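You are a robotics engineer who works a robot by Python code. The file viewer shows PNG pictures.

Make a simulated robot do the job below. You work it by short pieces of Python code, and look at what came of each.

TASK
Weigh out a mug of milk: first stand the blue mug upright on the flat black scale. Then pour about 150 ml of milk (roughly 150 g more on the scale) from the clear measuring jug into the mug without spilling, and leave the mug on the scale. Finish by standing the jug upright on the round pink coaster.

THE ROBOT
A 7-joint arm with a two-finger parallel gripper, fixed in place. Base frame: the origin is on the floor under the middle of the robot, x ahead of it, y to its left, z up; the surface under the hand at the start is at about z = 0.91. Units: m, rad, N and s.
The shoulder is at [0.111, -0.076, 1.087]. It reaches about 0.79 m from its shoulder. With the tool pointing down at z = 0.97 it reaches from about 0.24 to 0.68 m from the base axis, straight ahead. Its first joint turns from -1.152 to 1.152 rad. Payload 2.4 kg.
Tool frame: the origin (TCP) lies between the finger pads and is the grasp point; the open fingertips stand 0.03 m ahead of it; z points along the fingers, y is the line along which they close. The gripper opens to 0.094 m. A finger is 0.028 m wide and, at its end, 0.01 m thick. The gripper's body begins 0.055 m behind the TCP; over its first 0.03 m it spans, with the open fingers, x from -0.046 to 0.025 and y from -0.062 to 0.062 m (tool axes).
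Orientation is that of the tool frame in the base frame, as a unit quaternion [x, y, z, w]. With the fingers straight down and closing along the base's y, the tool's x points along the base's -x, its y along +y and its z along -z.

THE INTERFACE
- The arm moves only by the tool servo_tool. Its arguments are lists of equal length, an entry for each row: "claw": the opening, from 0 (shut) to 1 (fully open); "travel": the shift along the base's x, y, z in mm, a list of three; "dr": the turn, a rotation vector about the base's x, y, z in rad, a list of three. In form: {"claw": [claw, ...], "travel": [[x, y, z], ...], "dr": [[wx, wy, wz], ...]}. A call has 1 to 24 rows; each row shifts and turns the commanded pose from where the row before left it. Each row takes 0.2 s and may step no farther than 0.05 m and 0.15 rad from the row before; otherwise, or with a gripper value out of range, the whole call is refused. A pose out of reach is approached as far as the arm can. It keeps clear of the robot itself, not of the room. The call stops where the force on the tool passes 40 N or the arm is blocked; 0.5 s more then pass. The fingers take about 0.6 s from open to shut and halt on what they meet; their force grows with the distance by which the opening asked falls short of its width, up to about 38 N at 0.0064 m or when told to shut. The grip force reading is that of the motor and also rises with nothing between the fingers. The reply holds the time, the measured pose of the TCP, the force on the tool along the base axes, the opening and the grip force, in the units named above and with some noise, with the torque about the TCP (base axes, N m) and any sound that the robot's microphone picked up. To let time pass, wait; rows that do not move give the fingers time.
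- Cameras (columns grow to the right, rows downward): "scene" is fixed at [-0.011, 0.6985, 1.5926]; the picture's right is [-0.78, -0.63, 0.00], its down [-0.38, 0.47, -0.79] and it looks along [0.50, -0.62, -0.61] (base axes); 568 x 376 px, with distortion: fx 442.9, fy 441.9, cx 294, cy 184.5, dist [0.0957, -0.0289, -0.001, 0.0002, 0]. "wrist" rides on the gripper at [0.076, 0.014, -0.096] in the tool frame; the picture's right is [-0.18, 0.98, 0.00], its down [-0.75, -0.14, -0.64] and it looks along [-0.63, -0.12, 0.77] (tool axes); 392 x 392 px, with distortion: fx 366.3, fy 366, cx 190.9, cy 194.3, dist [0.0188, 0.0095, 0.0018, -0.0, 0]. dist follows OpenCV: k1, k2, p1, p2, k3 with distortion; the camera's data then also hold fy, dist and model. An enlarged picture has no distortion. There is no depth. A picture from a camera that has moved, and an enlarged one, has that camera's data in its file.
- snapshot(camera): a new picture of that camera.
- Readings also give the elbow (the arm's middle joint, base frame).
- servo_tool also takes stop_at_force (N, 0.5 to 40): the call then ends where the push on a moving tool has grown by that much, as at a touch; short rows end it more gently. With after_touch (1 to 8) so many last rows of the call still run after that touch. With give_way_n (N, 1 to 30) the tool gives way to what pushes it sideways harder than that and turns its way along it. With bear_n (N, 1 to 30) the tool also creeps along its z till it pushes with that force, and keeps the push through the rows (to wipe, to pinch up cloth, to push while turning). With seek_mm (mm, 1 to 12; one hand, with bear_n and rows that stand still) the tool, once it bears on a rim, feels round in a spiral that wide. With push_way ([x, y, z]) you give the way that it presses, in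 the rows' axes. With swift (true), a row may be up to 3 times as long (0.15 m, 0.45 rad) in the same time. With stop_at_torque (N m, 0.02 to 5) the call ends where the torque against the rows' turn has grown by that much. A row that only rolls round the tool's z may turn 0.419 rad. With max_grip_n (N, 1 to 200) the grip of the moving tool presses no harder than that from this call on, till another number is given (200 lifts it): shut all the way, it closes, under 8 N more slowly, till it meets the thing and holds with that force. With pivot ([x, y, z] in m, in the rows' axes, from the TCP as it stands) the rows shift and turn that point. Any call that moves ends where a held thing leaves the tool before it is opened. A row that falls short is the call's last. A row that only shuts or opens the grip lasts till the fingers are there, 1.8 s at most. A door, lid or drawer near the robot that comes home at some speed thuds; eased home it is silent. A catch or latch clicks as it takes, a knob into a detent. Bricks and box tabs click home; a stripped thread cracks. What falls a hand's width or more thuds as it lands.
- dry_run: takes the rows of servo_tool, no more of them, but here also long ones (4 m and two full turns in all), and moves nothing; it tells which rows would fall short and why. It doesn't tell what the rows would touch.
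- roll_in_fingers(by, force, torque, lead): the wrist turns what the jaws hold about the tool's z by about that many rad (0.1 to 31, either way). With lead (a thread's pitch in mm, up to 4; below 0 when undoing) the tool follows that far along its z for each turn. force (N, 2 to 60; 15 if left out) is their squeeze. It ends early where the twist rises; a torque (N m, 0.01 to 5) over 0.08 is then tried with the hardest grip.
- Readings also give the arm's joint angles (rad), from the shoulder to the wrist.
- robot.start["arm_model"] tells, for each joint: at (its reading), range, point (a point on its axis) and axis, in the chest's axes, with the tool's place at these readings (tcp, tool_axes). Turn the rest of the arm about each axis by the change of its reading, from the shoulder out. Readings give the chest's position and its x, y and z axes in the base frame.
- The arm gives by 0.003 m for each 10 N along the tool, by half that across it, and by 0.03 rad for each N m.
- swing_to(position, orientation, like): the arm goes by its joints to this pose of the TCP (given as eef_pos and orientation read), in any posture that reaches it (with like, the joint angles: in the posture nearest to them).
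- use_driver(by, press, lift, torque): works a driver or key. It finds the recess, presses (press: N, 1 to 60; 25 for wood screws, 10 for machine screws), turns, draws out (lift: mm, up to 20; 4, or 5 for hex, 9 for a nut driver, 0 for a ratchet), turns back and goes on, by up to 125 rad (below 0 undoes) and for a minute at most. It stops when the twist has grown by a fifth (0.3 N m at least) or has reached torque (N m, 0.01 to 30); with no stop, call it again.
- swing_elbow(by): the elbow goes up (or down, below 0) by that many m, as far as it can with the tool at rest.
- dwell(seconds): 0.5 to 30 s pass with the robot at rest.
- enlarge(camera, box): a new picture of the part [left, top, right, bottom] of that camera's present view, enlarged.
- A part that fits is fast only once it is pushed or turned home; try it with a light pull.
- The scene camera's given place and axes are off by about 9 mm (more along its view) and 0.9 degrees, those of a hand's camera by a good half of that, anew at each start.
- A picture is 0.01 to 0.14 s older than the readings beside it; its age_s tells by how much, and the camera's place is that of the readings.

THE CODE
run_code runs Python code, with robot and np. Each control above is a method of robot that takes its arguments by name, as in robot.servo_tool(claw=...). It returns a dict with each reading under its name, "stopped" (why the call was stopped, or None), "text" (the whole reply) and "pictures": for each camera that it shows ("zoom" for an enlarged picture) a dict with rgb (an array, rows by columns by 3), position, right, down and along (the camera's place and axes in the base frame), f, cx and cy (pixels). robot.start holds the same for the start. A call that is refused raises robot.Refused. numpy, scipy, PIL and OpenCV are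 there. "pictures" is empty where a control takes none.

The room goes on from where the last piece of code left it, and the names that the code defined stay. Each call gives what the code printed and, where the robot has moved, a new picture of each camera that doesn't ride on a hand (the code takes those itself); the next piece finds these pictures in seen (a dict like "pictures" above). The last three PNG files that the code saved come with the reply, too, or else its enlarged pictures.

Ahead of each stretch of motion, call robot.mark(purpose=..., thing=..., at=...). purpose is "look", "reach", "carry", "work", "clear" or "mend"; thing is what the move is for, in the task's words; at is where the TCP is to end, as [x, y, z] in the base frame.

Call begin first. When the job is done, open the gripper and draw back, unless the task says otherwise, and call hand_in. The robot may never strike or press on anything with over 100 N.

Request:
begin()

```text
The code runs in /workdir/runs/start0.
time_s: 0.0
eef_pos: [0.3515, -0.0818, 1.2514]
orientation: [0.0, 1.0, 0.0, 0.0]
contact_force: [0.1, -1.3, -0.5]
ft_torque: [0.03, 0.03, 0.02]
width: 0.0939
grasp_force: 0.1
joint angles: [0.599, -0.572, -0.182, 1.709, 0.0, 1.614, -0.026]
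elbow: [0.0853, -0.0766, 1.4092]
chest position: [0.0001, 0.0005, 1.1205]
chest axes: [[1.0, 0.0, 0.0], [0.0, 1.0, 0.0], [0.0, 0.0, 1.0]]
at 0 s; pictures: scene
```

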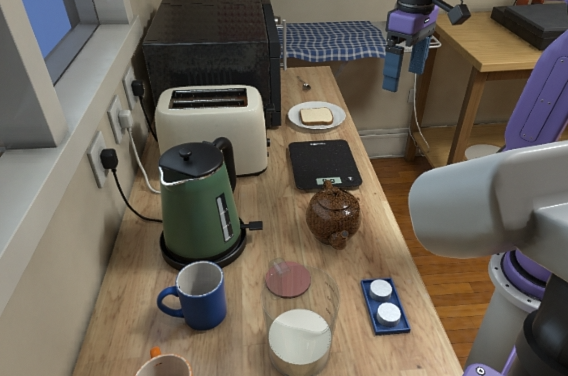

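```python
import numpy as np, cv2
from PIL import Image
print(robot.start.keys())
for k,v in robot.start.items():
    if k!='pictures': print(k, v)
print({k:v for k,v in robot.start['pictures']['scene'].items() if k!='rgb'})
r=robot.snapshot(camera='wrist')
print(r['text'])
print({k:v for k,v in r['pictures']['wrist'].items() if k!='rgb'})
W0=r['pictures']['wrist']
Image.fromarray(W0['rgb']).resize((784,784),Image.LANCZOS).save('w0.png')
S0=robot.start['pictures']['scene']
Image.fromarray(S0['rgb']).resize((1704,1128),Image.LANCZOS).save('s0.png')
```

```text
dict_keys(['stopped', 'text', 'time_s', 'eef_pos', 'orientation', 'contact_force', 'ft_torque', 'width', 'grasp_force', 'joint angles', 'elbow', 'chest position', 'chest axes', 'pictures', 'arm_model'])
stopped None
text time_s: 0.0
eef_pos: [0.3515, -0.0818, 1.2514]
orientation: [0.0, 1.0, 0.0, 0.0]
contact_force: [0.1, -1.3, -0.5]
ft_torque: [0.03, 0.03, 0.02]
width: 0.0939
grasp_force: 0.1
joint angles: [0.599, -0.572, -0.182, 1.709, 0.0, 1.614, -0.026]
elbow: [0.0853, -0.0766, 1.4092]
chest position: [0.0001, 0.0005, 1.1205]
chest axes: [[1.0, 0.0, 0.0], [0.0, 1.0, 0.0], [0.0, 0.0, 1.0]]
time_s 0.0
eef_pos [0.3515, -0.0818, 1.2514]
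orientation [0.0, 1.0, 0.0, 0.0]
contact_force [0.1, -1.3, -0.5]
ft_torque [0.03, 0.03, 0.02]
width 0.0939
grasp_force 0.1
joint angles [0.599, -0.572, -0.182, 1.709, 0.0, 1.614, -0.026]
elbow [0.0853, -0.0766, 1.4092]
chest position [0.0001, 0.0005, 1.1205]
chest axes [[1.0, 0.0, 0.0], [0.0, 1.0, 0.0], [0.0, 0.0, 1.0]]
arm_model {'at': [0.59882, -0.57282, -0.18186, 1.7085, 0.0, 1.61495, -0.02583], 'range': [[-1.11701, 1.11701], [-2.25147, 2.25147], [-1.46608, 2.05949], [0.03491, 2.56563], [-2.86234, 2.86234], [-2.00713, 2.00713], [-3.00197, 3.00197]], 'point': [[0.0, 0.0, -0.113], [0.1107, -0.0755, -0.033], [0.1107, -0.0755, 0.0], [0.0841, -0.0748, 0.2912], [0.1688, -0.077, 0.3215], [0.3513, -0.0818, 0.3295], [0.3513, -0.0818, 0.2665]], 'axis': [[0.0, 0.0, -1.0], [0.0, 0.0, -1.0], [0.026, 0.9997, 0.0], [0.026, 0.9997, 0.0], [0.9987, -0.0259, 0.0442], [0.026, 0.9997, -0.0001], [0.0, -0.0001, -1.0]], 'slides': [False, False, False, False, False, False, False], 'tcp': [0.3513, -0.0818, 0.1315], 'tool_axes': [[-1.0, 0.0001, 0.0], [0.0001, 1.0, -0.0001], [0.0, -0.0001, -1.0]]}
{'position': array([-0.011 ,  0.6985,  1.5926]), 'right': array([-0.7781, -0.6282,  0.    ]), 'down': array([-0.3816,  0.4726, -0.7943]), 'along': array([ 0.499 , -0.618 , -0.6075]), 'f': 442.9, 'cx': 294.0, 'cy': 184.5, 'fy': 441.9, 'dist': array([ 0.0957, -0.0289, -0.001 ,  0.0002,  0.    ]), 'model': 'radial', 'age_s': 0.091}
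taken
{'position': array([ 0.2757, -0.0667,  1.3483]), 'right': array([ 0.1837,  0.983 , -0.0013]), 'down': array([ 0.7546, -0.1402,  0.6411]), 'along': array([ 0.63  , -0.1187, -0.7675]), 'f': 366.3, 'cx': 190.9, 'cy': 194.3, 'fy': 366.0, 'dist': array([ 0.0188,  0.0095,  0.0018, -0.    ,  0.    ]), 'model': 'radial', 'age_s': 0.05}
at 0 s; pictures: w0.png, s0.png
```

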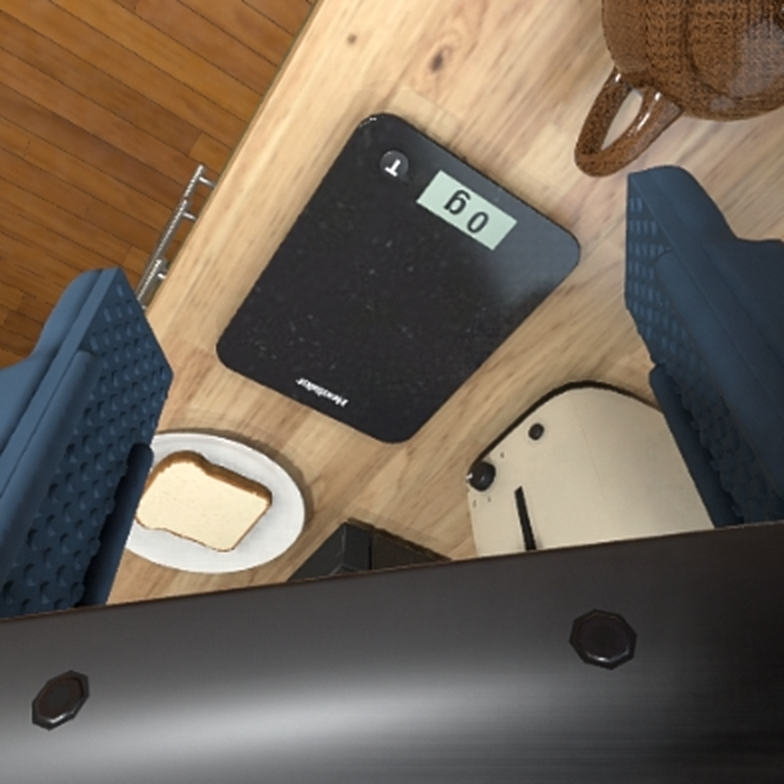

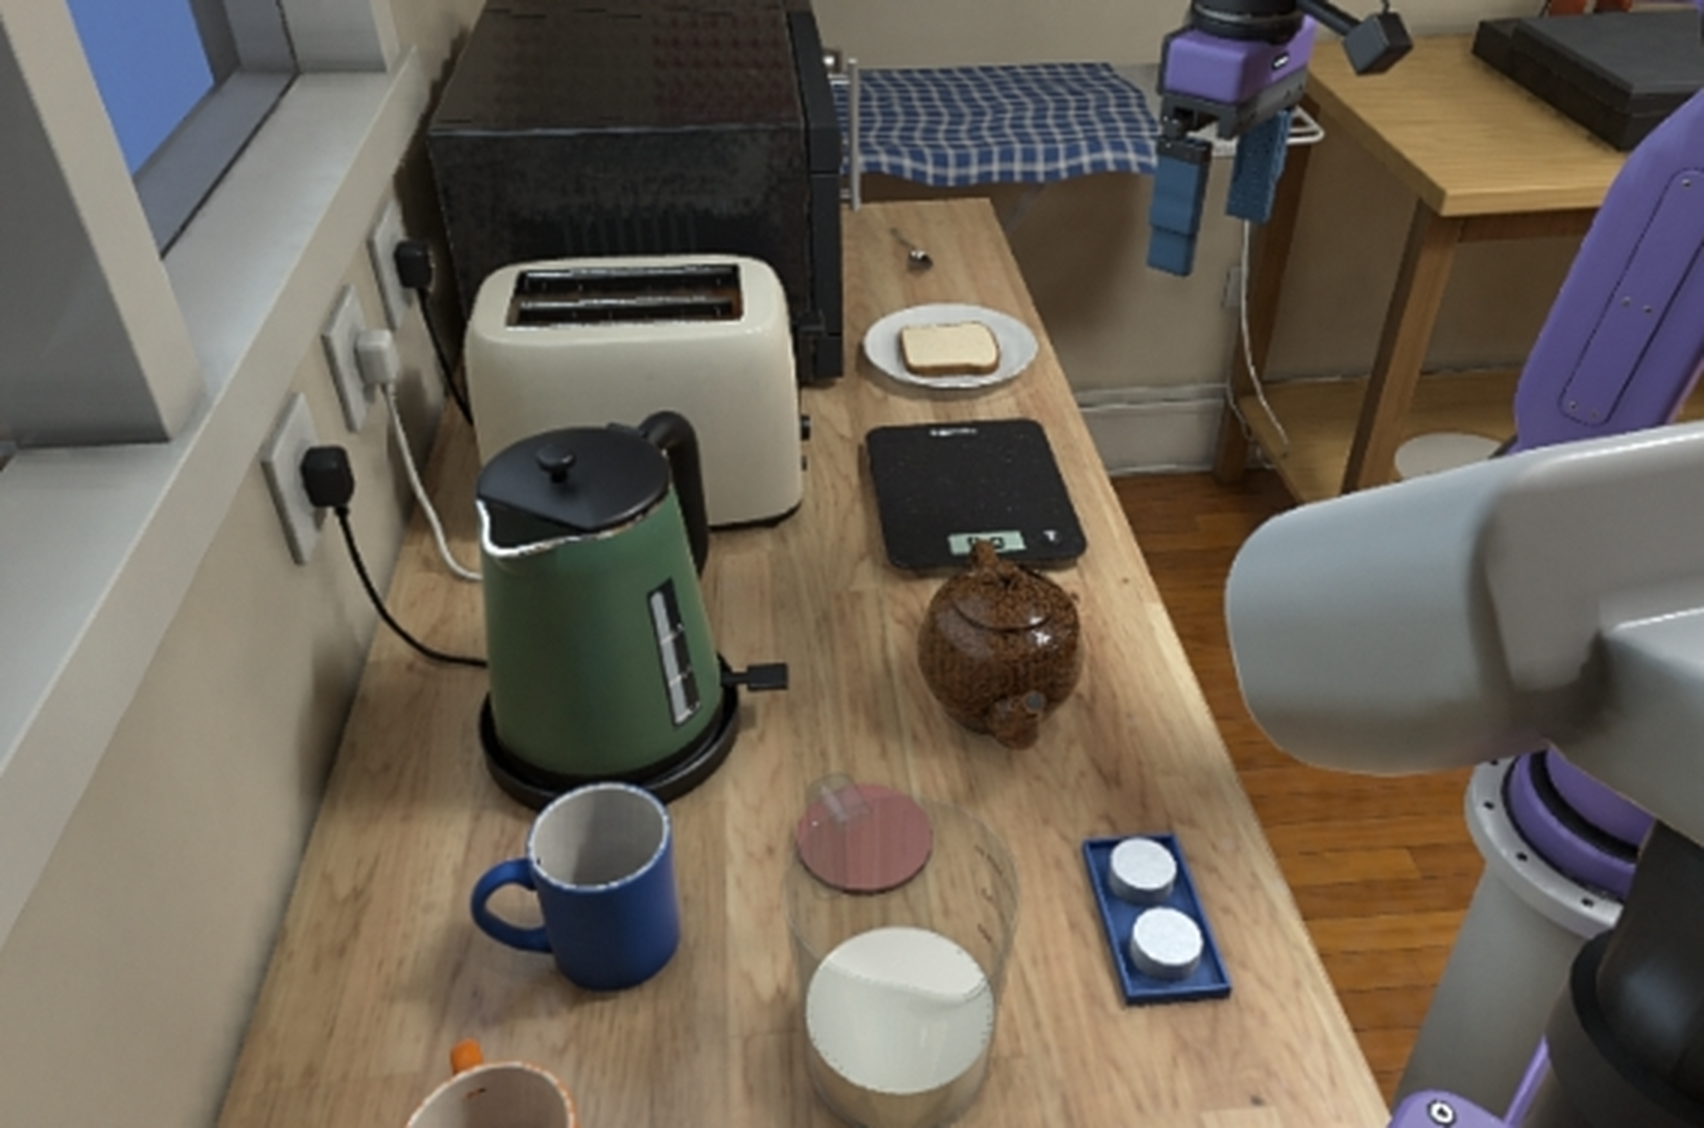

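```python
Z={}
for n,b in dict(jug=[240,245,370,376],mug=[140,245,250,355],scale=[275,125,385,255]).items():
    r=robot.enlarge(camera='scene',box=b)
    Z[n]=r['pictures']['zoom']
    print(n,Z[n]['rgb'].shape,{k:v for k,v in Z[n].items() if k!='rgb'})
    Image.fromarray(Z[n]['rgb']).save(f'z_{n}.png')
```

```text
jug (377, 568, 3) {'position': array([-0.011 ,  0.6985,  1.5926]), 'right': array([-0.7781, -0.6282,  0.    ]), 'down': array([-0.3816,  0.4726, -0.7943]), 'along': array([ 0.499 , -0.618 , -0.6075]), 'f': 1295.6, 'cx': 251.9, 'cy': -176.7, 'age_s': 0.091}
mug (377, 568, 3) {'position': array([-0.011 ,  0.6985,  1.5926]), 'right': array([-0.7781, -0.6282,  0.    ]), 'down': array([-0.3816,  0.4726, -0.7943]), 'along': array([ 0.499 , -0.618 , -0.6075]), 'f': 1534.1, 'cx': 622.7, 'cy': -207.8, 'age_s': 0.091}
scale (377, 568, 3) {'position': array([-0.011 ,  0.6985,  1.5926]), 'right': array([-0.7781, -0.6282,  0.    ]), 'down': array([-0.3816,  0.4726, -0.7943]), 'along': array([ 0.499 , -0.618 , -0.6075]), 'f': 1282.7, 'cx': 180.1, 'cy': 172.1, 'age_s': 0.091}
at 0 s; pictures: z_jug.png, z_mug.png, z_scale.png
```

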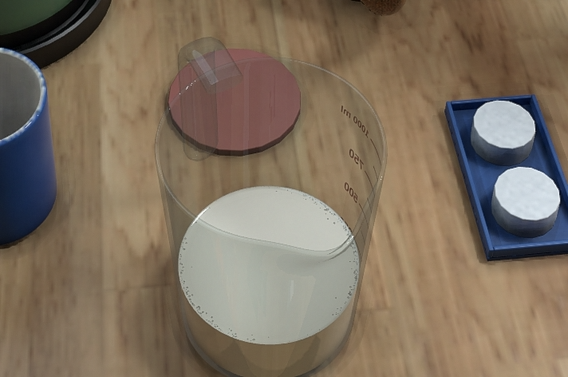

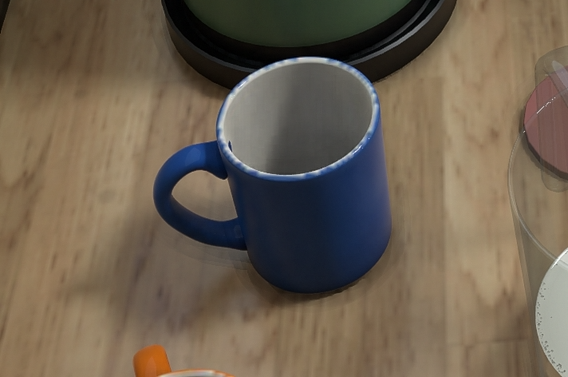

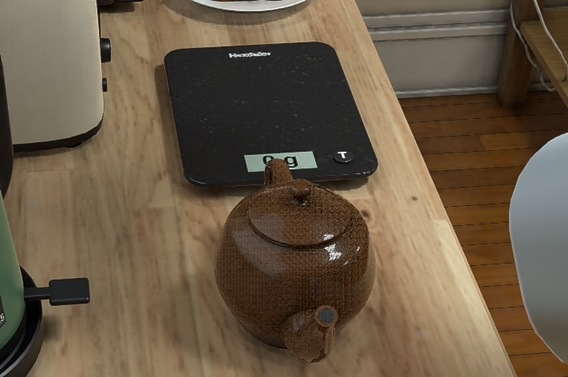

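```python
from scipy.spatial.transform import Rotation as R
def cam_R(c):
    M=np.stack([c['right'],c['down'],c['along']],1)
    U,_,Vt=np.linalg.svd(M); return U@Vt
def ray(c,u,v):
    fx=c['f']; fy=c.get('fy',fx)
    K=np.array([[fx,0,c['cx']],[0,fy,c['cy']],[0,0,1.]])
    d=np.array(c.get('dist',np.zeros(5)),float)
    p=cv2.undistortPoints(np.array([[[u,v]]],float),K,d)[0,0]
    w=cam_R(c)@np.array([p[0],p[1],1.]); return w/np.linalg.norm(w)
def atz(c,u,v,z):
    w=ray(c,u,v); t=(z-c['position'][2])/w[2]; return c['position']+t*w
def proj(c,P):
    P=np.atleast_2d(np.array(P,float))
    fx=c['f']; fy=c.get('fy',fx)
    K=np.array([[fx,0,c['cx']],[0,fy,c['cy']],[0,0,1.]])
    d=np.array(c.get('dist',np.zeros(5)),float)
    Q=(P-c['position'])@cam_R(c)
    return cv2.projectPoints(Q,np.zeros(3),np.zeros(3),K,d)[0][:,0,:]
def tri(obs):
    A=np.zeros((3,3));b=np.zeros(3)
    for c,u,v in obs:
        w=ray(c,u,v);M=np.eye(3)-np.outer(w,w);A+=M;b+=M@c['position']
    P=np.linalg.solve(A,b)
    return P,[np.linalg.norm(np.cross(ray(c,u,v),P-c['position'])) for c,u,v in obs]
np.set_printoptions(precision=4,suppress=True)
zs=Z['scale']
print('T button',tri([(zs,342,156),(W0,394/2-.25,165/2-.25)]))
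print('disp corners')
print(tri([(zs,244,155),(W0,493/2,250/2)]))
print(tri([(zs,313,151),(W0,417/2,202/2)]))
print(tri([(zs,318,168),(W0,440/2,170/2)]))
print(tri([(zs,247,173),(W0,517/2,217/2)]))
print('logo',tri([(zs,250,55),(W0,322/2,392/2)]))
for n,(u,v) in dict(coaster=(864,838),mugbase=(615,935),jugbase=(900,1070),teapot=(1000,690),kettle=(610,730),tray=(1155,920),orange=(490,1128),edge1=(990,200),edge2=(1390,1120),back1=(220,1120),back2=(440,420),toast1=(800,510),toast2=(500,530)).items():
    print(n,atz(S0,u/3-1/3,v/3-1/3,0.91))
# top-down rectified map
def topmap(c,z,x0=-0.05,x1=0.95,y0=-0.5,y1=0.7,res=0.001):
    xs=np.arange(x1,x0,-res); ys=np.arange(y1,y0,-res)
    X,Y=np.meshgrid(xs,ys,indexing='ij')
    P=np.stack([X,Y,np.full_like(X,z)],-1).reshape(-1,3)
    Q=(P-c['position'])@cam_R(c)
    x=Q[:,0]/Q[:,2];y=Q[:,1]/Q[:,2]
    d=c.get('dist',np.zeros(5)); r2=x*x+y*y
    k=1+d[0]*r2+d[1]*r2*r2
    u=c['f']*(x*k+2*d[2]*x*y+d[3]*(r2+2*x*x))+c['cx']; v=c.get('fy',c['f'])*(y*k+d[2]*(r2+2*y*y)+2*d[3]*x*y)+c['cy']
    bad=(Q[:,2]<=0)|(r2>1.2); u[bad]=-10
    im=cv2.remap(c['rgb'],u.reshape(X.shape).astype('f4'),v.reshape(X.shape).astype('f4'),cv2.INTER_CUBIC)
    for gx in np.arange(np.ceil(x0*10)/10,x1,0.1):
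        i=int((x1-gx)/res); cv2.line(im,(0,i),(im.shape[1],i),(255,255,0),1); cv2.putText(im,f'x{gx:.1f}',(2,i-2),0,0.45,(255,255,255),1)
    for gy in np.arange(np.ceil(y0*10)/10,y1,0.1):
        j=int((y1-gy)/res); cv2.line(im,(j,0),(j,im.shape[0]),(255,255,0),1); cv2.putText(im,f'y{gy:.1f}',(j+2,12),0,0.45,(255,255,255),1)
    return im
Image.fromarray(topmap(S0,0.91)).save('top.png')
for n,b in dict(jug2=[255,250,345,320],jug3=[255,300,345,376]).items():
    r=robot.enlarge(camera='scene',box=b)
    Z[n]=r['pictures']['zoom']
    Image.fromarray(Z[n]['rgb']).resize((1136,754),Image.LANCZOS).save(f'z_{n}.png')
```

```text
T button (array([ 0.4502, -0.0942,  0.9198]), [np.float64(0.003950425503713995), np.float64(0.003950425503714089)])
disp corners
(array([ 0.5176, -0.0402,  0.9218]), [np.float64(0.004520222842744334), np.float64(0.004520222842744165)])
(array([ 0.4751, -0.084 ,  0.9207]), [np.float64(0.005151306893000813), np.float64(0.005151306893000835)])
(array([ 0.4581, -0.0671,  0.9195]), [np.float64(0.0047724616513653674), np.float64(0.004772461651365424)])
(array([ 0.4999, -0.0228,  0.9193]), [np.float64(0.002984349115611835), np.float64(0.002984349115611789)])
logo (array([ 0.6131, -0.1776,  0.9219]), [np.float64(0.005922610288071312), np.float64(0.005922610288071286)])
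coaster [0.3658 0.2517 0.91  ]
mugbase [0.4362 0.405  0.91  ]
jugbase [0.2453 0.3661 0.91  ]
teapot [0.3773 0.0789 0.91  ]
kettle [0.5715 0.2889 0.91  ]
tray [0.1854 0.1882 0.91  ]
orange [0.3959 0.5278 0.91  ]
edge1 [ 0.9147 -0.6668  0.91  ]
edge2 [0.0261 0.2218 0.91  ]
back1 [0.5121 0.6116 0.91  ]
back2 [1.0155 0.106  0.91  ]
toast1 [ 0.6476 -0.0003  0.91  ]
toast2 [0.8277 0.184  0.91  ]
at 0 s; pictures: top.png, z_jug2.png, z_jug3.png
```

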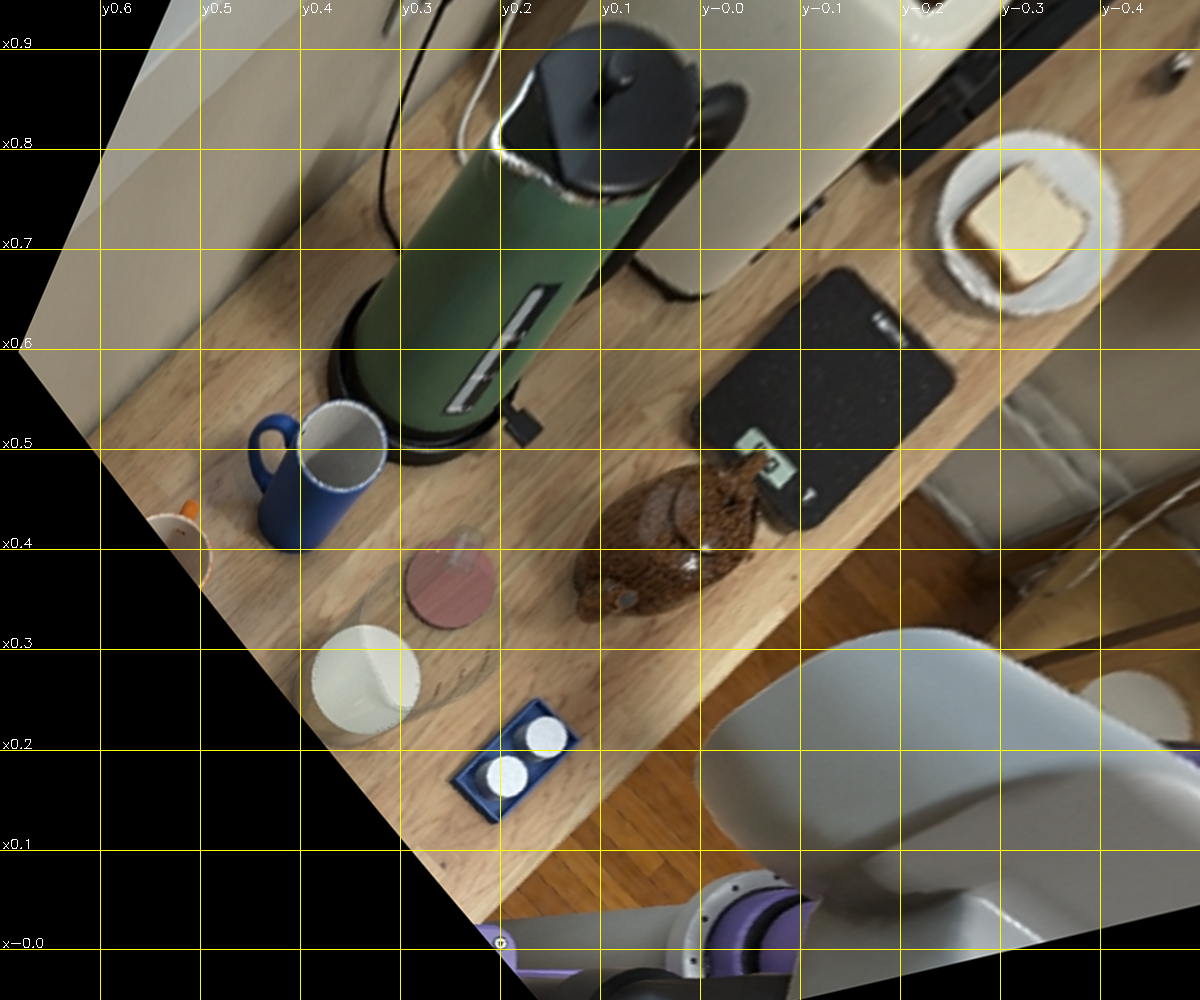

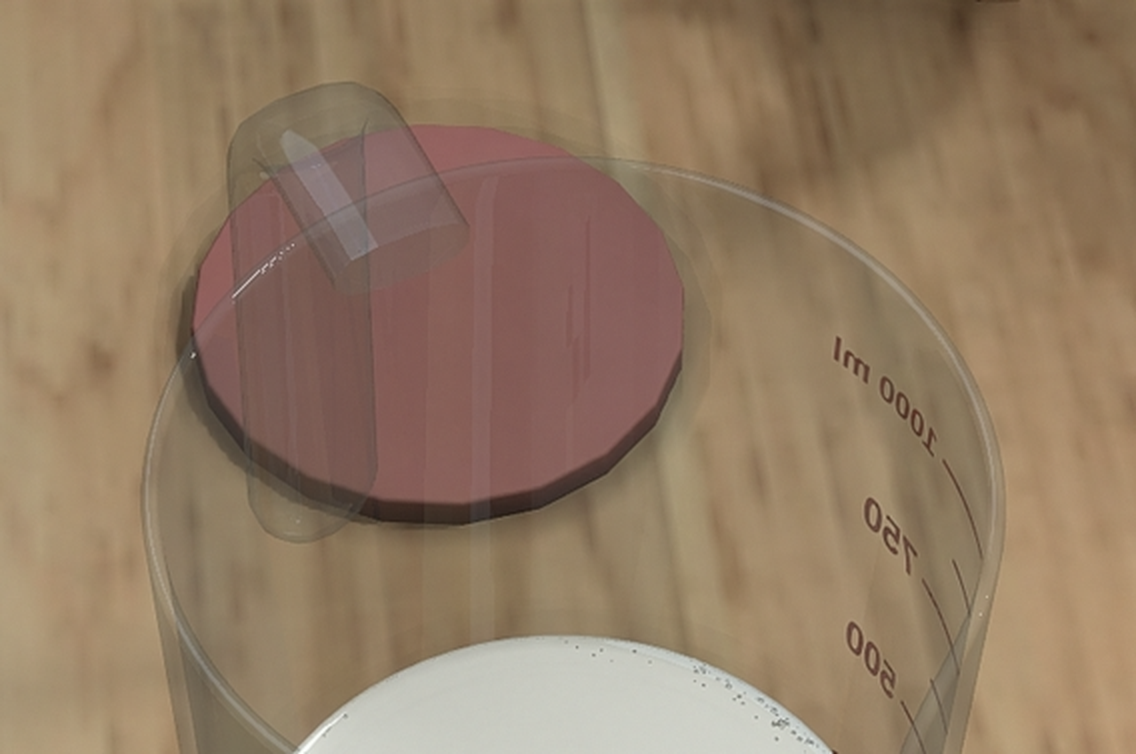

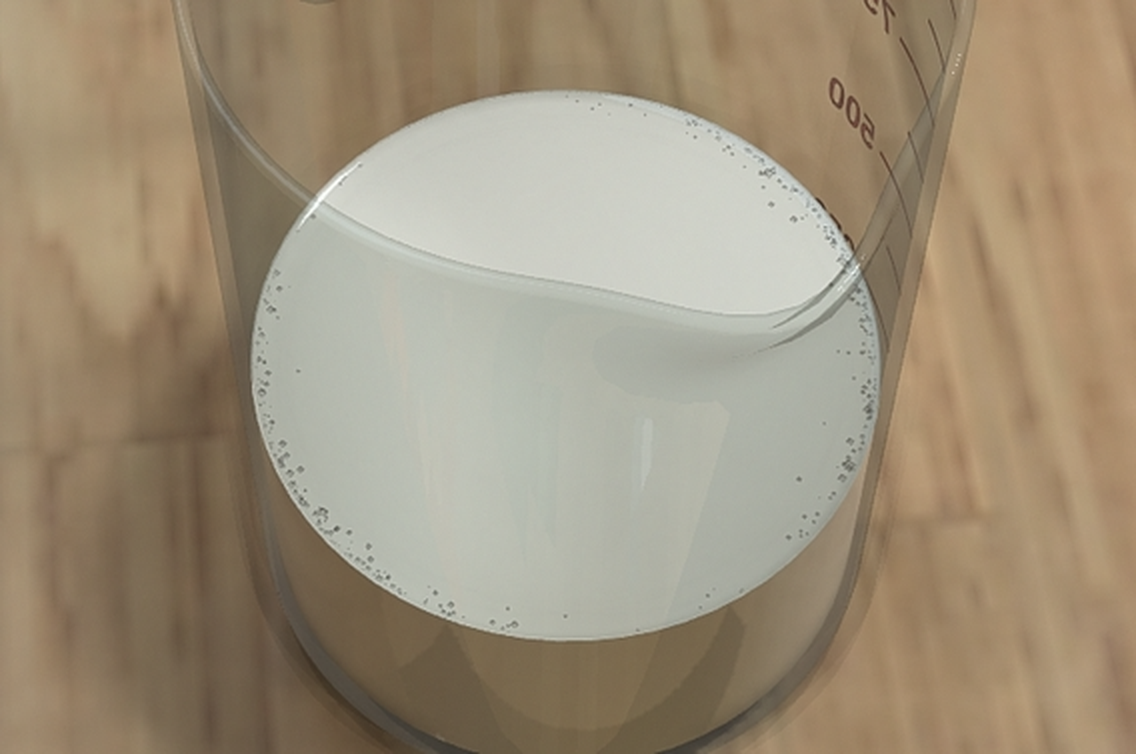

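```python
from scipy.optimize import least_squares
def fitcirc(c,pts,z):
    P=np.array([atz(c,u,v,z)[:2] for u,v in pts])
    f=lambda p:np.linalg.norm(P-p[:2],axis=1)-p[2]
    s=least_squares(f,[*P.mean(0),0.04]); return s.x,np.abs(s.fun).max()
h=lambda L:[((u+.5)/2-.5,(v+.5)/2-.5) for u,v in L]
rim2=h([(143,490),(160,410),(195,340),(240,290),(300,236),(400,186),(500,162),(580,157),(680,172),(780,210),(880,272),(960,360),(1000,460),(1003,540),(985,620),(170,620),(230,705)])
for z in [1.03,1.05,1.06,1.07,1.08,1.09]: print('jug rim',z,fitcirc(Z['jug2'],rim2,z))
milk=h([(252,360),(275,265),(320,195),(400,130),(480,100),(560,90),(660,105),(760,155),(840,240),(880,370),(860,470),(800,550),(700,617),(580,640),(460,622),(350,560),(275,465)])
for z in [0.93,0.94,0.95,0.96,0.97]: print('milk',z,fitcirc(Z['jug3'],milk,z))
mr=[(217,130),(226,98),(250,72),(280,60),(310,57),(345,65),(372,85),(381,112),(372,142),(345,167),(300,180),(260,177),(230,160)]
for z in [0.99,1.0,1.01,1.02]: print('mug rim',z,fitcirc(Z['mug'],mr,z))
mb=[(250,262),(265,280),(285,291),(310,294),(340,288),(370,270),(388,245)]
for z in [0.91,0.915]: print('mug base',z,fitcirc(Z['mug'],mb,z))
co=h([(192,320),(205,255),(260,185),(330,143),(420,124),(510,133),(600,175),(660,240),(683,310),(675,385),(610,455),(530,493),(440,503),(350,490),(260,440),(210,385)])
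for z in [0.915]: print('coaster',z,fitcirc(Z['jug2'],co,z))
for n,b in dict(mug2=[150,255,240,335],jug4=[255,330,345,376],kettle=[140,120,280,280]).items():
    r=robot.enlarge(camera='scene',box=b)
    Z[n]=r['pictures']['zoom']
    Image.fromarray(Z[n]['rgb']).resize((1136,754),Image.LANCZOS).save(f'z_{n}.png')
```

```text
jug rim 1.03 (array([0.2639, 0.3418, 0.0622]), np.float64(0.0009675351097047577))
jug rim 1.05 (array([0.2542, 0.3544, 0.06  ]), np.float64(0.0009331399766253218))
jug rim 1.06 (array([0.2493, 0.3608, 0.0589]), np.float64(0.000915942410215427))
jug rim 1.07 (array([0.2444, 0.3671, 0.0578]), np.float64(0.0008987448438053658))
jug rim 1.08 (array([0.2395, 0.3735, 0.0567]), np.float64(0.0008815472773212596))
jug rim 1.09 (array([0.2346, 0.3798, 0.0556]), np.float64(0.0008643497108355228))
milk 0.93 (array([0.2616, 0.3454, 0.0525]), np.float64(0.00048421523423736873))
milk 0.94 (array([0.2575, 0.3507, 0.0518]), np.float64(0.00047690742827635746))
milk 0.95 (array([0.2533, 0.356 , 0.051 ]), np.float64(0.00046959962230649216))
milk 0.96 (array([0.2492, 0.3614, 0.0502]), np.float64(0.0004622918164160286))
milk 0.97 (array([0.2451, 0.3667, 0.0494]), np.float64(0.0004549840105310121))
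mug rim 0.99 (array([0.4417, 0.3988, 0.041 ]), np.float64(0.0018043026965023218))
mug rim 1.0 (array([0.4342, 0.4038, 0.0404]), np.float64(0.001774360731241445))
mug rim 1.01 (array([0.4267, 0.4088, 0.0397]), np.float64(0.001744418766252108))
mug rim 1.02 (array([0.4191, 0.4137, 0.039 ]), np.float64(0.0017144768007929662))
mug base 0.91 (array([0.4333, 0.4053, 0.0384]), np.float64(0.00022171228720588299))
mug base 0.915 (array([0.4301, 0.4074, 0.0382]), np.float64(0.00022008825932014198))
coaster 0.915 (array([0.3635, 0.2532, 0.0445]), np.float64(0.0014542831867204037))
at 0 s; pictures: z_mug2.png, z_jug4.png, z_kettle.png
```

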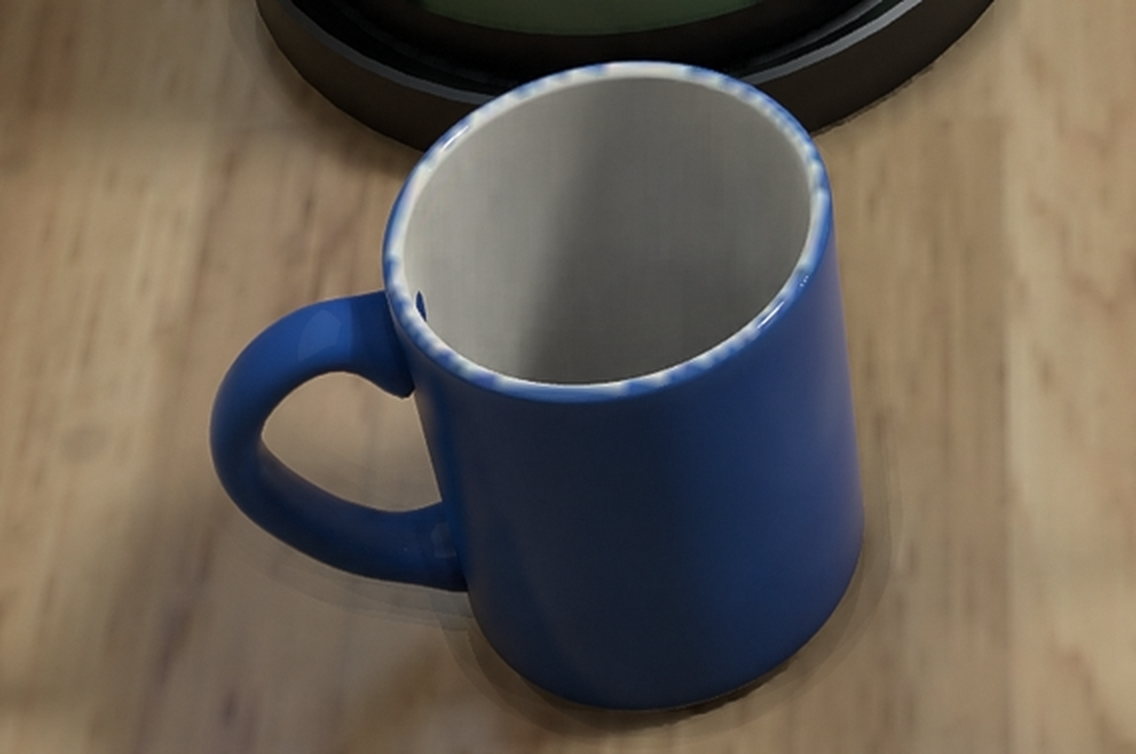

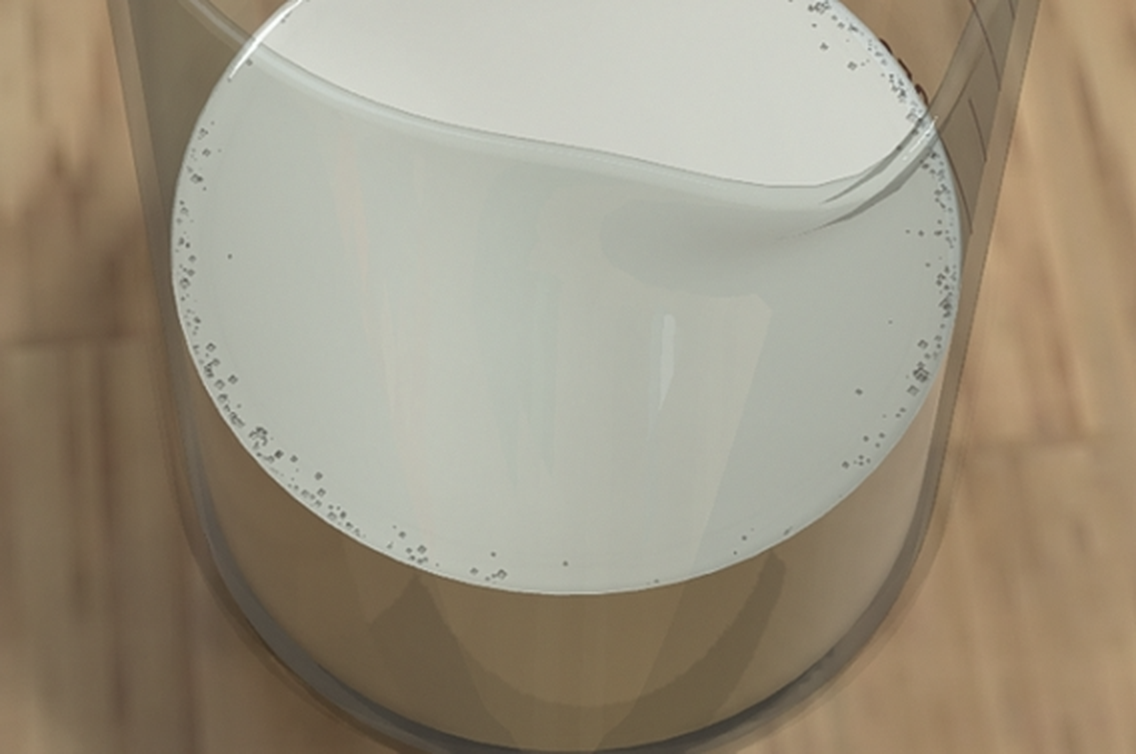

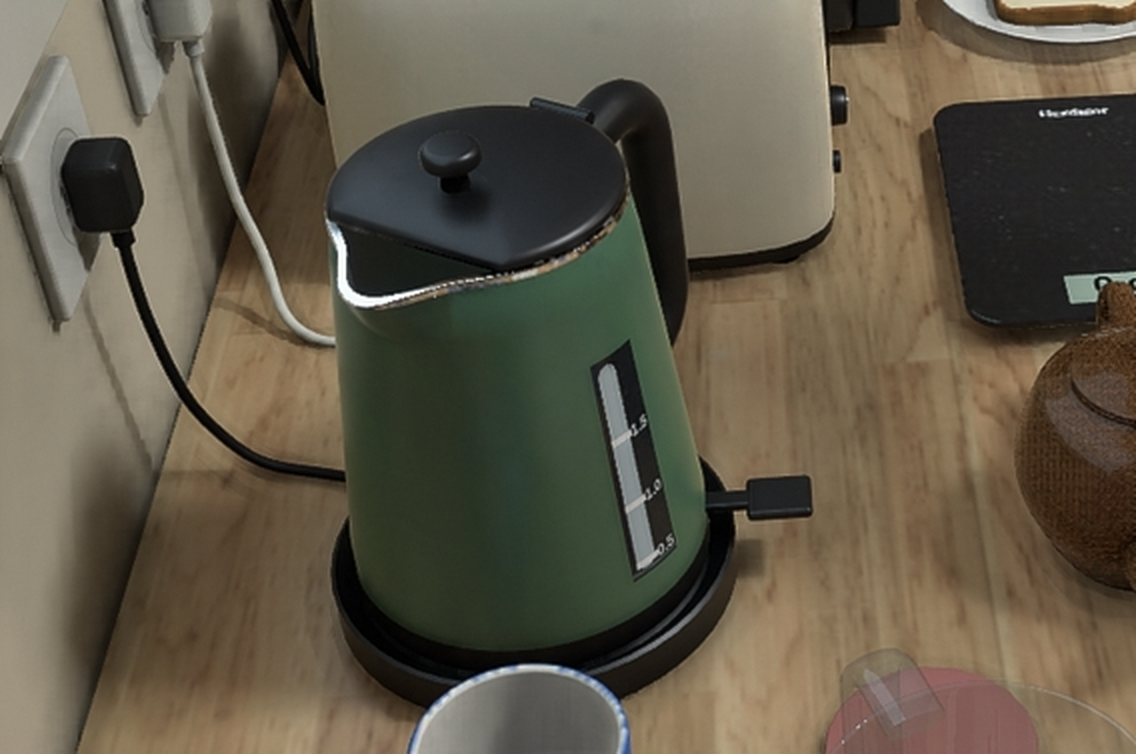

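```python
jb=h([(200,560),(240,625),(300,685),(370,727),(430,750),(740,750),(800,715),(860,665),(910,595),(938,520)])
print('jug base',fitcirc(Z['jug4'],jb,0.91))
jbi=h([(222,560),(260,615),(320,670),(400,715),(500,742),(590,750),(700,735),(790,692),(860,635),(900,575)])
print('jug base in',fitcirc(Z['jug4'],jbi,0.914))
for z in [1.04,1.05,1.06,1.07]:
    print(z,'handle root',atz(Z['jug2'],400/2,255/2,z),'handle top out',atz(Z['jug2'],300/2,125/2,z),'spout',atz(Z['jug3'],780/2,325/2,z))
for z in [0.93,0.95,0.97]: print('handle bottom',z,atz(Z['jug2'],310/2,510/2,z))
kb=h([(333,570),(345,630),(400,690),(640,690),(700,640),(735,570),(735,520)])
print('kettle base',fitcirc(Z['kettle'],kb,0.915))
for z in [1.1,1.12,1.14,1.16,1.18]: print('kettle knob',z,atz(Z['kettle'],450/2,150/2,z),'handle',atz(Z['kettle'],625/2,85/2,z))
for z in [0.93,0.95]: print('kettle switch',z,atz(Z['kettle'],810/2,495/2,z))
for z in [1.0,1.02,1.04]: print('teapot knob',z,atz(Z['scale'],302,188,z),'spout',atz(Z['scale'],326,316,z))
for z in [0.96,0.97]: print('teapot centre',z,atz(Z['scale'],295,262,z), atz(Z['scale'],215,262,z))
for z in [0.96,0.98]: print('mug handle',z,atz(Z['mug2'],212/2,430/2,z))
for z in [1.08,1.1,1.12]: print('toaster top',z,atz(S0,780/3,320/3,z),atz(S0,760/3,262/3,z))
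# scale corners from wrist
for p in [(375,103),(590,250),(398,452),(205,358)]: print('scale corner',atz(W0,p[0]/2,p[1]/2,0.92))
for p in [(162,49),(331,40),(381,174),(186,186)]: print('scale corner S',atz(Z['scale'],*p,0.92))
print('teapot handle W',[atz(W0,590/2,170/2,z) for z in (0.95,0.98,1.0)])
print('counter edge W',atz(W0,325/2,0,0.91),atz(W0,150/2,310/2,0.91))
print('counter edge S',atz(Z['scale'],356,0,0.91),atz(Z['scale'],510,377,0.91))
```

```text
jug base (array([0.2531, 0.3561, 0.0524]), np.float64(0.0009180178240822331))
jug base in (array([0.2535, 0.3554, 0.0516]), np.float64(0.0004967099118710905))
1.04 handle root [0.3053 0.3313 1.04  ] handle top out [0.334  0.3209 1.04  ] spout [0.1953 0.3818 1.04  ]
1.05 handle root [0.2995 0.3379 1.05  ] handle top out [0.3278 0.3278 1.05  ] spout [0.1916 0.3876 1.05  ]
1.06 handle root [0.2938 0.3446 1.06  ] handle top out [0.3215 0.3346 1.06  ] spout [0.1878 0.3933 1.06  ]
1.07 handle root [0.2881 0.3512 1.07  ] handle top out [0.3153 0.3414 1.07  ] spout [0.1841 0.399  1.07  ]
handle bottom 0.93 [0.3439 0.3112 0.93  ]
handle bottom 0.95 [0.3331 0.3229 0.95  ]
handle bottom 0.97 [0.3224 0.3346 0.97  ]
kettle base (array([0.5723, 0.2836, 0.0919]), np.float64(0.0027871857876036604))
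kettle knob 1.1 [0.6324 0.2504 1.1   ] handle [0.6126 0.1659 1.1   ]
kettle knob 1.12 [0.6063 0.2686 1.12  ] handle [0.5873 0.1875 1.12  ]
kettle knob 1.14 [0.5802 0.2868 1.14  ] handle [0.562  0.2091 1.14  ]
kettle knob 1.16 [0.554 0.305 1.16 ] handle [0.5367 0.2307 1.16  ]
kettle knob 1.18 [0.5279 0.3231 1.18  ] handle [0.5113 0.2524 1.18  ]
kettle switch 0.93 [0.4951 0.1826 0.93  ]
kettle switch 0.95 [0.4799 0.1982 0.95  ]
teapot knob 1.0 [0.3925 0.0535 1.    ] spout [0.3018 0.1571 1.    ]
teapot knob 1.02 [0.3789 0.0753 1.02  ] spout [0.2912 0.1753 1.02  ]
teapot knob 1.04 [0.3653 0.0971 1.04  ] spout [0.2807 0.1936 1.04  ]
teapot centre 0.96 [0.373  0.0869 0.96  ] [0.4193 0.1242 0.96  ]
teapot centre 0.97 [0.3669 0.0965 0.97  ] [0.4125 0.1333 0.97  ]
mug handle 0.96 [0.4844 0.463  0.96  ]
mug handle 0.98 [0.4687 0.4704 0.98  ]
toaster top 1.08 [ 0.6739 -0.0164  1.08  ] [ 0.7611 -0.086   1.08  ]
toaster top 1.1 [0.6471 0.0115 1.1   ] [ 0.7309 -0.0554  1.1   ]
toaster top 1.12 [0.6204 0.0394 1.12  ] [ 0.7008 -0.0248  1.12  ]
scale corner [ 0.4164 -0.0975  0.92  ]
scale corner [0.5355 0.0232 0.92  ]
scale corner [ 0.6964 -0.1323  0.92  ]
scale corner [ 0.5746 -0.2554  0.92  ]
scale corner S [ 0.681  -0.1302  0.92  ]
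scale corner S [ 0.5606 -0.2491  0.92  ]
scale corner S [ 0.4051 -0.0924  0.92  ]
scale corner S [0.5253 0.0262 0.92  ]
teapot handle W [array([0.4655, 0.0171, 0.95  ]), array([0.4512, 0.0108, 0.98  ]), array([0.4417, 0.0066, 1.    ])]
counter edge W [ 0.3615 -0.1144  0.91  ] [ 0.5331 -0.2838  0.91  ]
counter edge S [ 0.5934 -0.3475  0.91  ] [0.2102 0.044  0.91  ]
at 0 s; pictures: none, as the robot has not moved
```

```python
from scipy.spatial.transform import Slerp
from scipy.interpolate import CubicSpline, PchipInterpolator
AM=robot.start['arm_model']; CH=np.array(robot.start['chest position'])
def fk(q,allp=False):
    T=np.eye(4); pts=[]
    for i in range(7):
        a=np.array(AM['axis'][i]);a=a/np.linalg.norm(a);p=np.array(AM['point'][i])
        pts.append((T@np.r_[p,1])[:3]+CH)
        Rm=R.from_rotvec(a*(q[i]-AM['at'][i])).as_matrix()
        M=np.eye(4);M[:3,:3]=Rm;M[:3,3]=p-Rm@p;T=T@M
    P=(T@np.r_[AM['tcp'],1])[:3]+CH
    Rt=R.from_matrix(T[:3,:3]@np.array(AM['tool_axes']).T)
    return (P,Rt,pts) if allp else (P,Rt)
lo,hi=np.array(AM['range']).T
def ik(P,Rt,q0):
    q0=np.clip(q0,lo+1e-3,hi-1e-3)
    def f(q):
        p,r=fk(q); return np.r_[(p-P)*10,(r*Rt.inv()).as_rotvec(),0.003*(q-q0)]
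    s=least_squares(f,q0,bounds=(lo,hi)); return s.x,np.linalg.norm(s.fun[:6])
R0=R.from_quat([0,1,0,0])
def ori(yaw,tilt=0):
    # yaw: azimuth of tool -x (deg); tilt: tool -x dips down by this
    return R.from_euler('z',yaw,degrees=True)*R.from_euler('y',tilt,degrees=True)*R0
CMD=dict(p=np.array([0.3515,-0.0818,1.2514]),r=R0,c=1.0)
LAST=robot.start
def rows_from(poses):
    p,r=CMD['p'],CMD['r']; tr=[];dr=[];cl=[]
    for P,Rt,c in poses:
        tr.append([float(x) for x in (np.array(P)-p)*1000]); dr.append([float(x) for x in (Rt*r.inv()).as_rotvec()]); cl.append(float(c)); p,r=np.array(P),Rt
    return dict(claw=cl,travel=tr,dr=dr)
def show(r):
    e=R.from_quat(r['orientation'])
    print('t',r['time_s'],'pos',r['eef_pos'],'dpos mm',(np.array(r['eef_pos'])-CMD['p'])*1000,'drot deg',np.degrees((e*CMD['r'].inv()).as_rotvec()),'\n F',r['contact_force'],'T',r['ft_torque'],'w',r['width'],'g',r['grasp_force'],'stopped',r['stopped'],'\n q',r['joint angles'])
    extra=[l for l in r['text'].split('\n') if not l.startswith(('time_s','eef_pos','orientation','contact_force','ft_torque','width','grasp_force','joint angles','elbow','chest'))]
    if extra: print(' extra',extra)
def run(poses,**kw):
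    global LAST
    rw=rows_from(poses)
    r=robot.servo_tool(**rw,**kw); LAST=r
    if r['stopped']:
        CMD.update(p=np.array(r['eef_pos']),r=R.from_quat(r['orientation']),c=poses[-1][2])
    else:
        CMD.update(p=np.array(poses[-1][0],float),r=poses[-1][1],c=poses[-1][2])
    show(r); return r
def ease(n,a=0.3):
    t=(np.arange(n*20)+.5)/(n*20)
    v=np.minimum(1,np.minimum(t,1-t)/a); v=0.5-0.5*np.cos(np.pi*v)+0.04
    s=np.cumsum(v); s/=s[-1]; return s[19::20]
def path(way,n,a=0.3,rw=0.3):
    # way: list of [x,y,z,yaw,tilt,claw]; smooth curve through them
    W=np.array(way,float)
    d=np.sqrt((np.diff(W[:,:3],axis=0)**2).sum(1)+((rw*np.radians(np.diff(W[:,3:5],axis=0)))**2).sum(1))
    u=np.r_[0,np.cumsum(d)]/d.sum()
    f=PchipInterpolator(u,W)
    uu=np.linspace(0,1,600); V=f(uu)
    dd=np.sqrt((np.diff(V[:,:3],axis=0)**2).sum(1)+((rw*np.radians(np.diff(V[:,3:5],axis=0)))**2).sum(1))
    L=np.r_[0,np.cumsum(dd)]/dd.sum()
    V=f(np.interp(ease(n,a),L,uu))
    return [(v[:3],ori(v[3],v[4]),float(np.clip(v[5],0,1))) for v in V]
def check(poses):
    rw=rows_from(poses)
    print('n',len(poses),'max step mm',max(np.linalg.norm(t) for t in rw['travel']),'max rad',max(np.linalg.norm(t) for t in rw['dr']))
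    print(robot.dry_run(**rw)['text'])
q=np.array(robot.start['joint angles'])
for n,P,Rt in [('mugpre',[0.434,0.404,1.08],ori(45)),('mug',[0.434,0.404,0.975],ori(45)),('mug up',[0.42,0.38,1.13],ori(45)),('scale up',[0.56,-0.125,1.1],ori(45)),('scale',[0.56,-0.125,0.985],ori(45)),('jugpre',[0.33,0.325,1.12],ori(158)),('jug',[0.33,0.325,1.02],ori(158)),('jug up',[0.36,0.25,1.17],ori(150)),('jug mid',[0.5,0.0,1.19],ori(130,20)),('jug 45',[0.61,-0.23,1.17],ori(115,45)),('pour',[0.59,-0.19,1.177],ori(115,78))]:
    q,e=ik(np.array(P),Rt,q); print(n,q,round(e,4),'elbow',fk(q,True)[2][3])
r=robot.enlarge(camera='scene',box=[305,168,355,198]); Z['disp']=r['pictures']['zoom']; Image.fromarray(Z['disp']['rgb']).save('disp.png')
```

```text
mugpre [-0.2147 -0.6765  0.7358  1.0841  0.0001  1.3217  0.1058] 0.0 elbow [0.2662 0.1964 1.3186]
mug [-0.1622 -0.74    0.8796  1.2201  0.0001  1.042   0.1169] 0.0 elbow [0.2819 0.2115 1.2857]
mug up [-0.1797 -0.7102  0.6078  1.122   0.0001  1.4118  0.1045] 0.0 elbow [0.2503 0.1706 1.3444]
scale up [ 0.5434 -0.4178  0.5873  1.2687  0.0001  1.2855 -0.9109] 0.0 elbow [ 0.2968 -0.0917  1.3482]
scale [ 0.5777 -0.4614  0.7423  1.4468  0.0001  0.9526 -0.9017] 0.0 elbow [ 0.3273 -0.0978  1.3172]
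jugpre [ 0.0913 -1.134   0.3618  1.5521  0.0001  1.2277 -1.7148] 0.0 elbow [0.198  0.0988 1.3835]
jug [ 0.145  -1.195   0.5174  1.7074  0.0001  0.9168 -1.7076] 0.0 elbow [0.2158 0.1261 1.3605]
jug up [ 0.2213 -1.1044  0.2315  1.5483  0.0001  1.3618 -1.7349] 0.0 elbow [0.1896 0.0427 1.3979]
jug mid [ 0.533  -0.8701  0.2298  1.5206 -0.3404  1.2799 -1.8515] 0.0 elbow [ 0.2025 -0.0371  1.398 ]
jug 45 [ 0.6767 -0.6327  0.5715  1.2505 -0.8043  1.0562 -1.7332] 0.0 elbow [ 0.2842 -0.0913  1.3511]
pour [ 0.7772 -0.9665  0.5871  1.585  -1.5326  1.2505 -1.0018] 0.0 elbow [ 0.2757 -0.0589  1.3483]
at 0 s; pictures: disp.png
```

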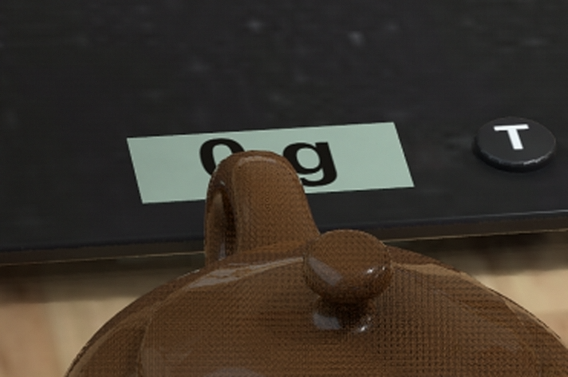

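```python
def wsnap(name,scale=3):
    c=robot.snapshot(camera='wrist')['pictures']['wrist']
    Image.fromarray(c['rgb']).resize((392*scale,392*scale),Image.LANCZOS).save(name+'.png'); return c
ps=path([[0.3515,-0.0818,1.2514,0,0,1],[0.335,0.05,1.245,25,0,1],[0.335,0.18,1.22,50,0,1]],10)
check(ps)
robot.mark(purpose='reach',thing='blue mug',at=[0.434,0.404,0.975])
r=run(ps)
W1=wsnap('w1')
```

```text
n 10 max step mm 37.3520185376624 max rad 0.12325852386421499
every row is in reach
t 2.5 pos [0.3351, 0.1801, 1.22] dpos mm [0.1 0.1 0. ] drot deg [ 0.1522 -0.0554 -0.0977] 
 F [-0.3, -0.2, -0.1] T [0.01, 0.03, 0.0] w 0.0939 g 0.1 stopped None 
 q [0.091, -0.852, -0.061, 1.712, 0.0, 1.491, -0.11]
 extra ["joints allow a turn about the tool's z of: [3.316, -2.967]"]
at 2 s; pictures: scene, w1.png
```

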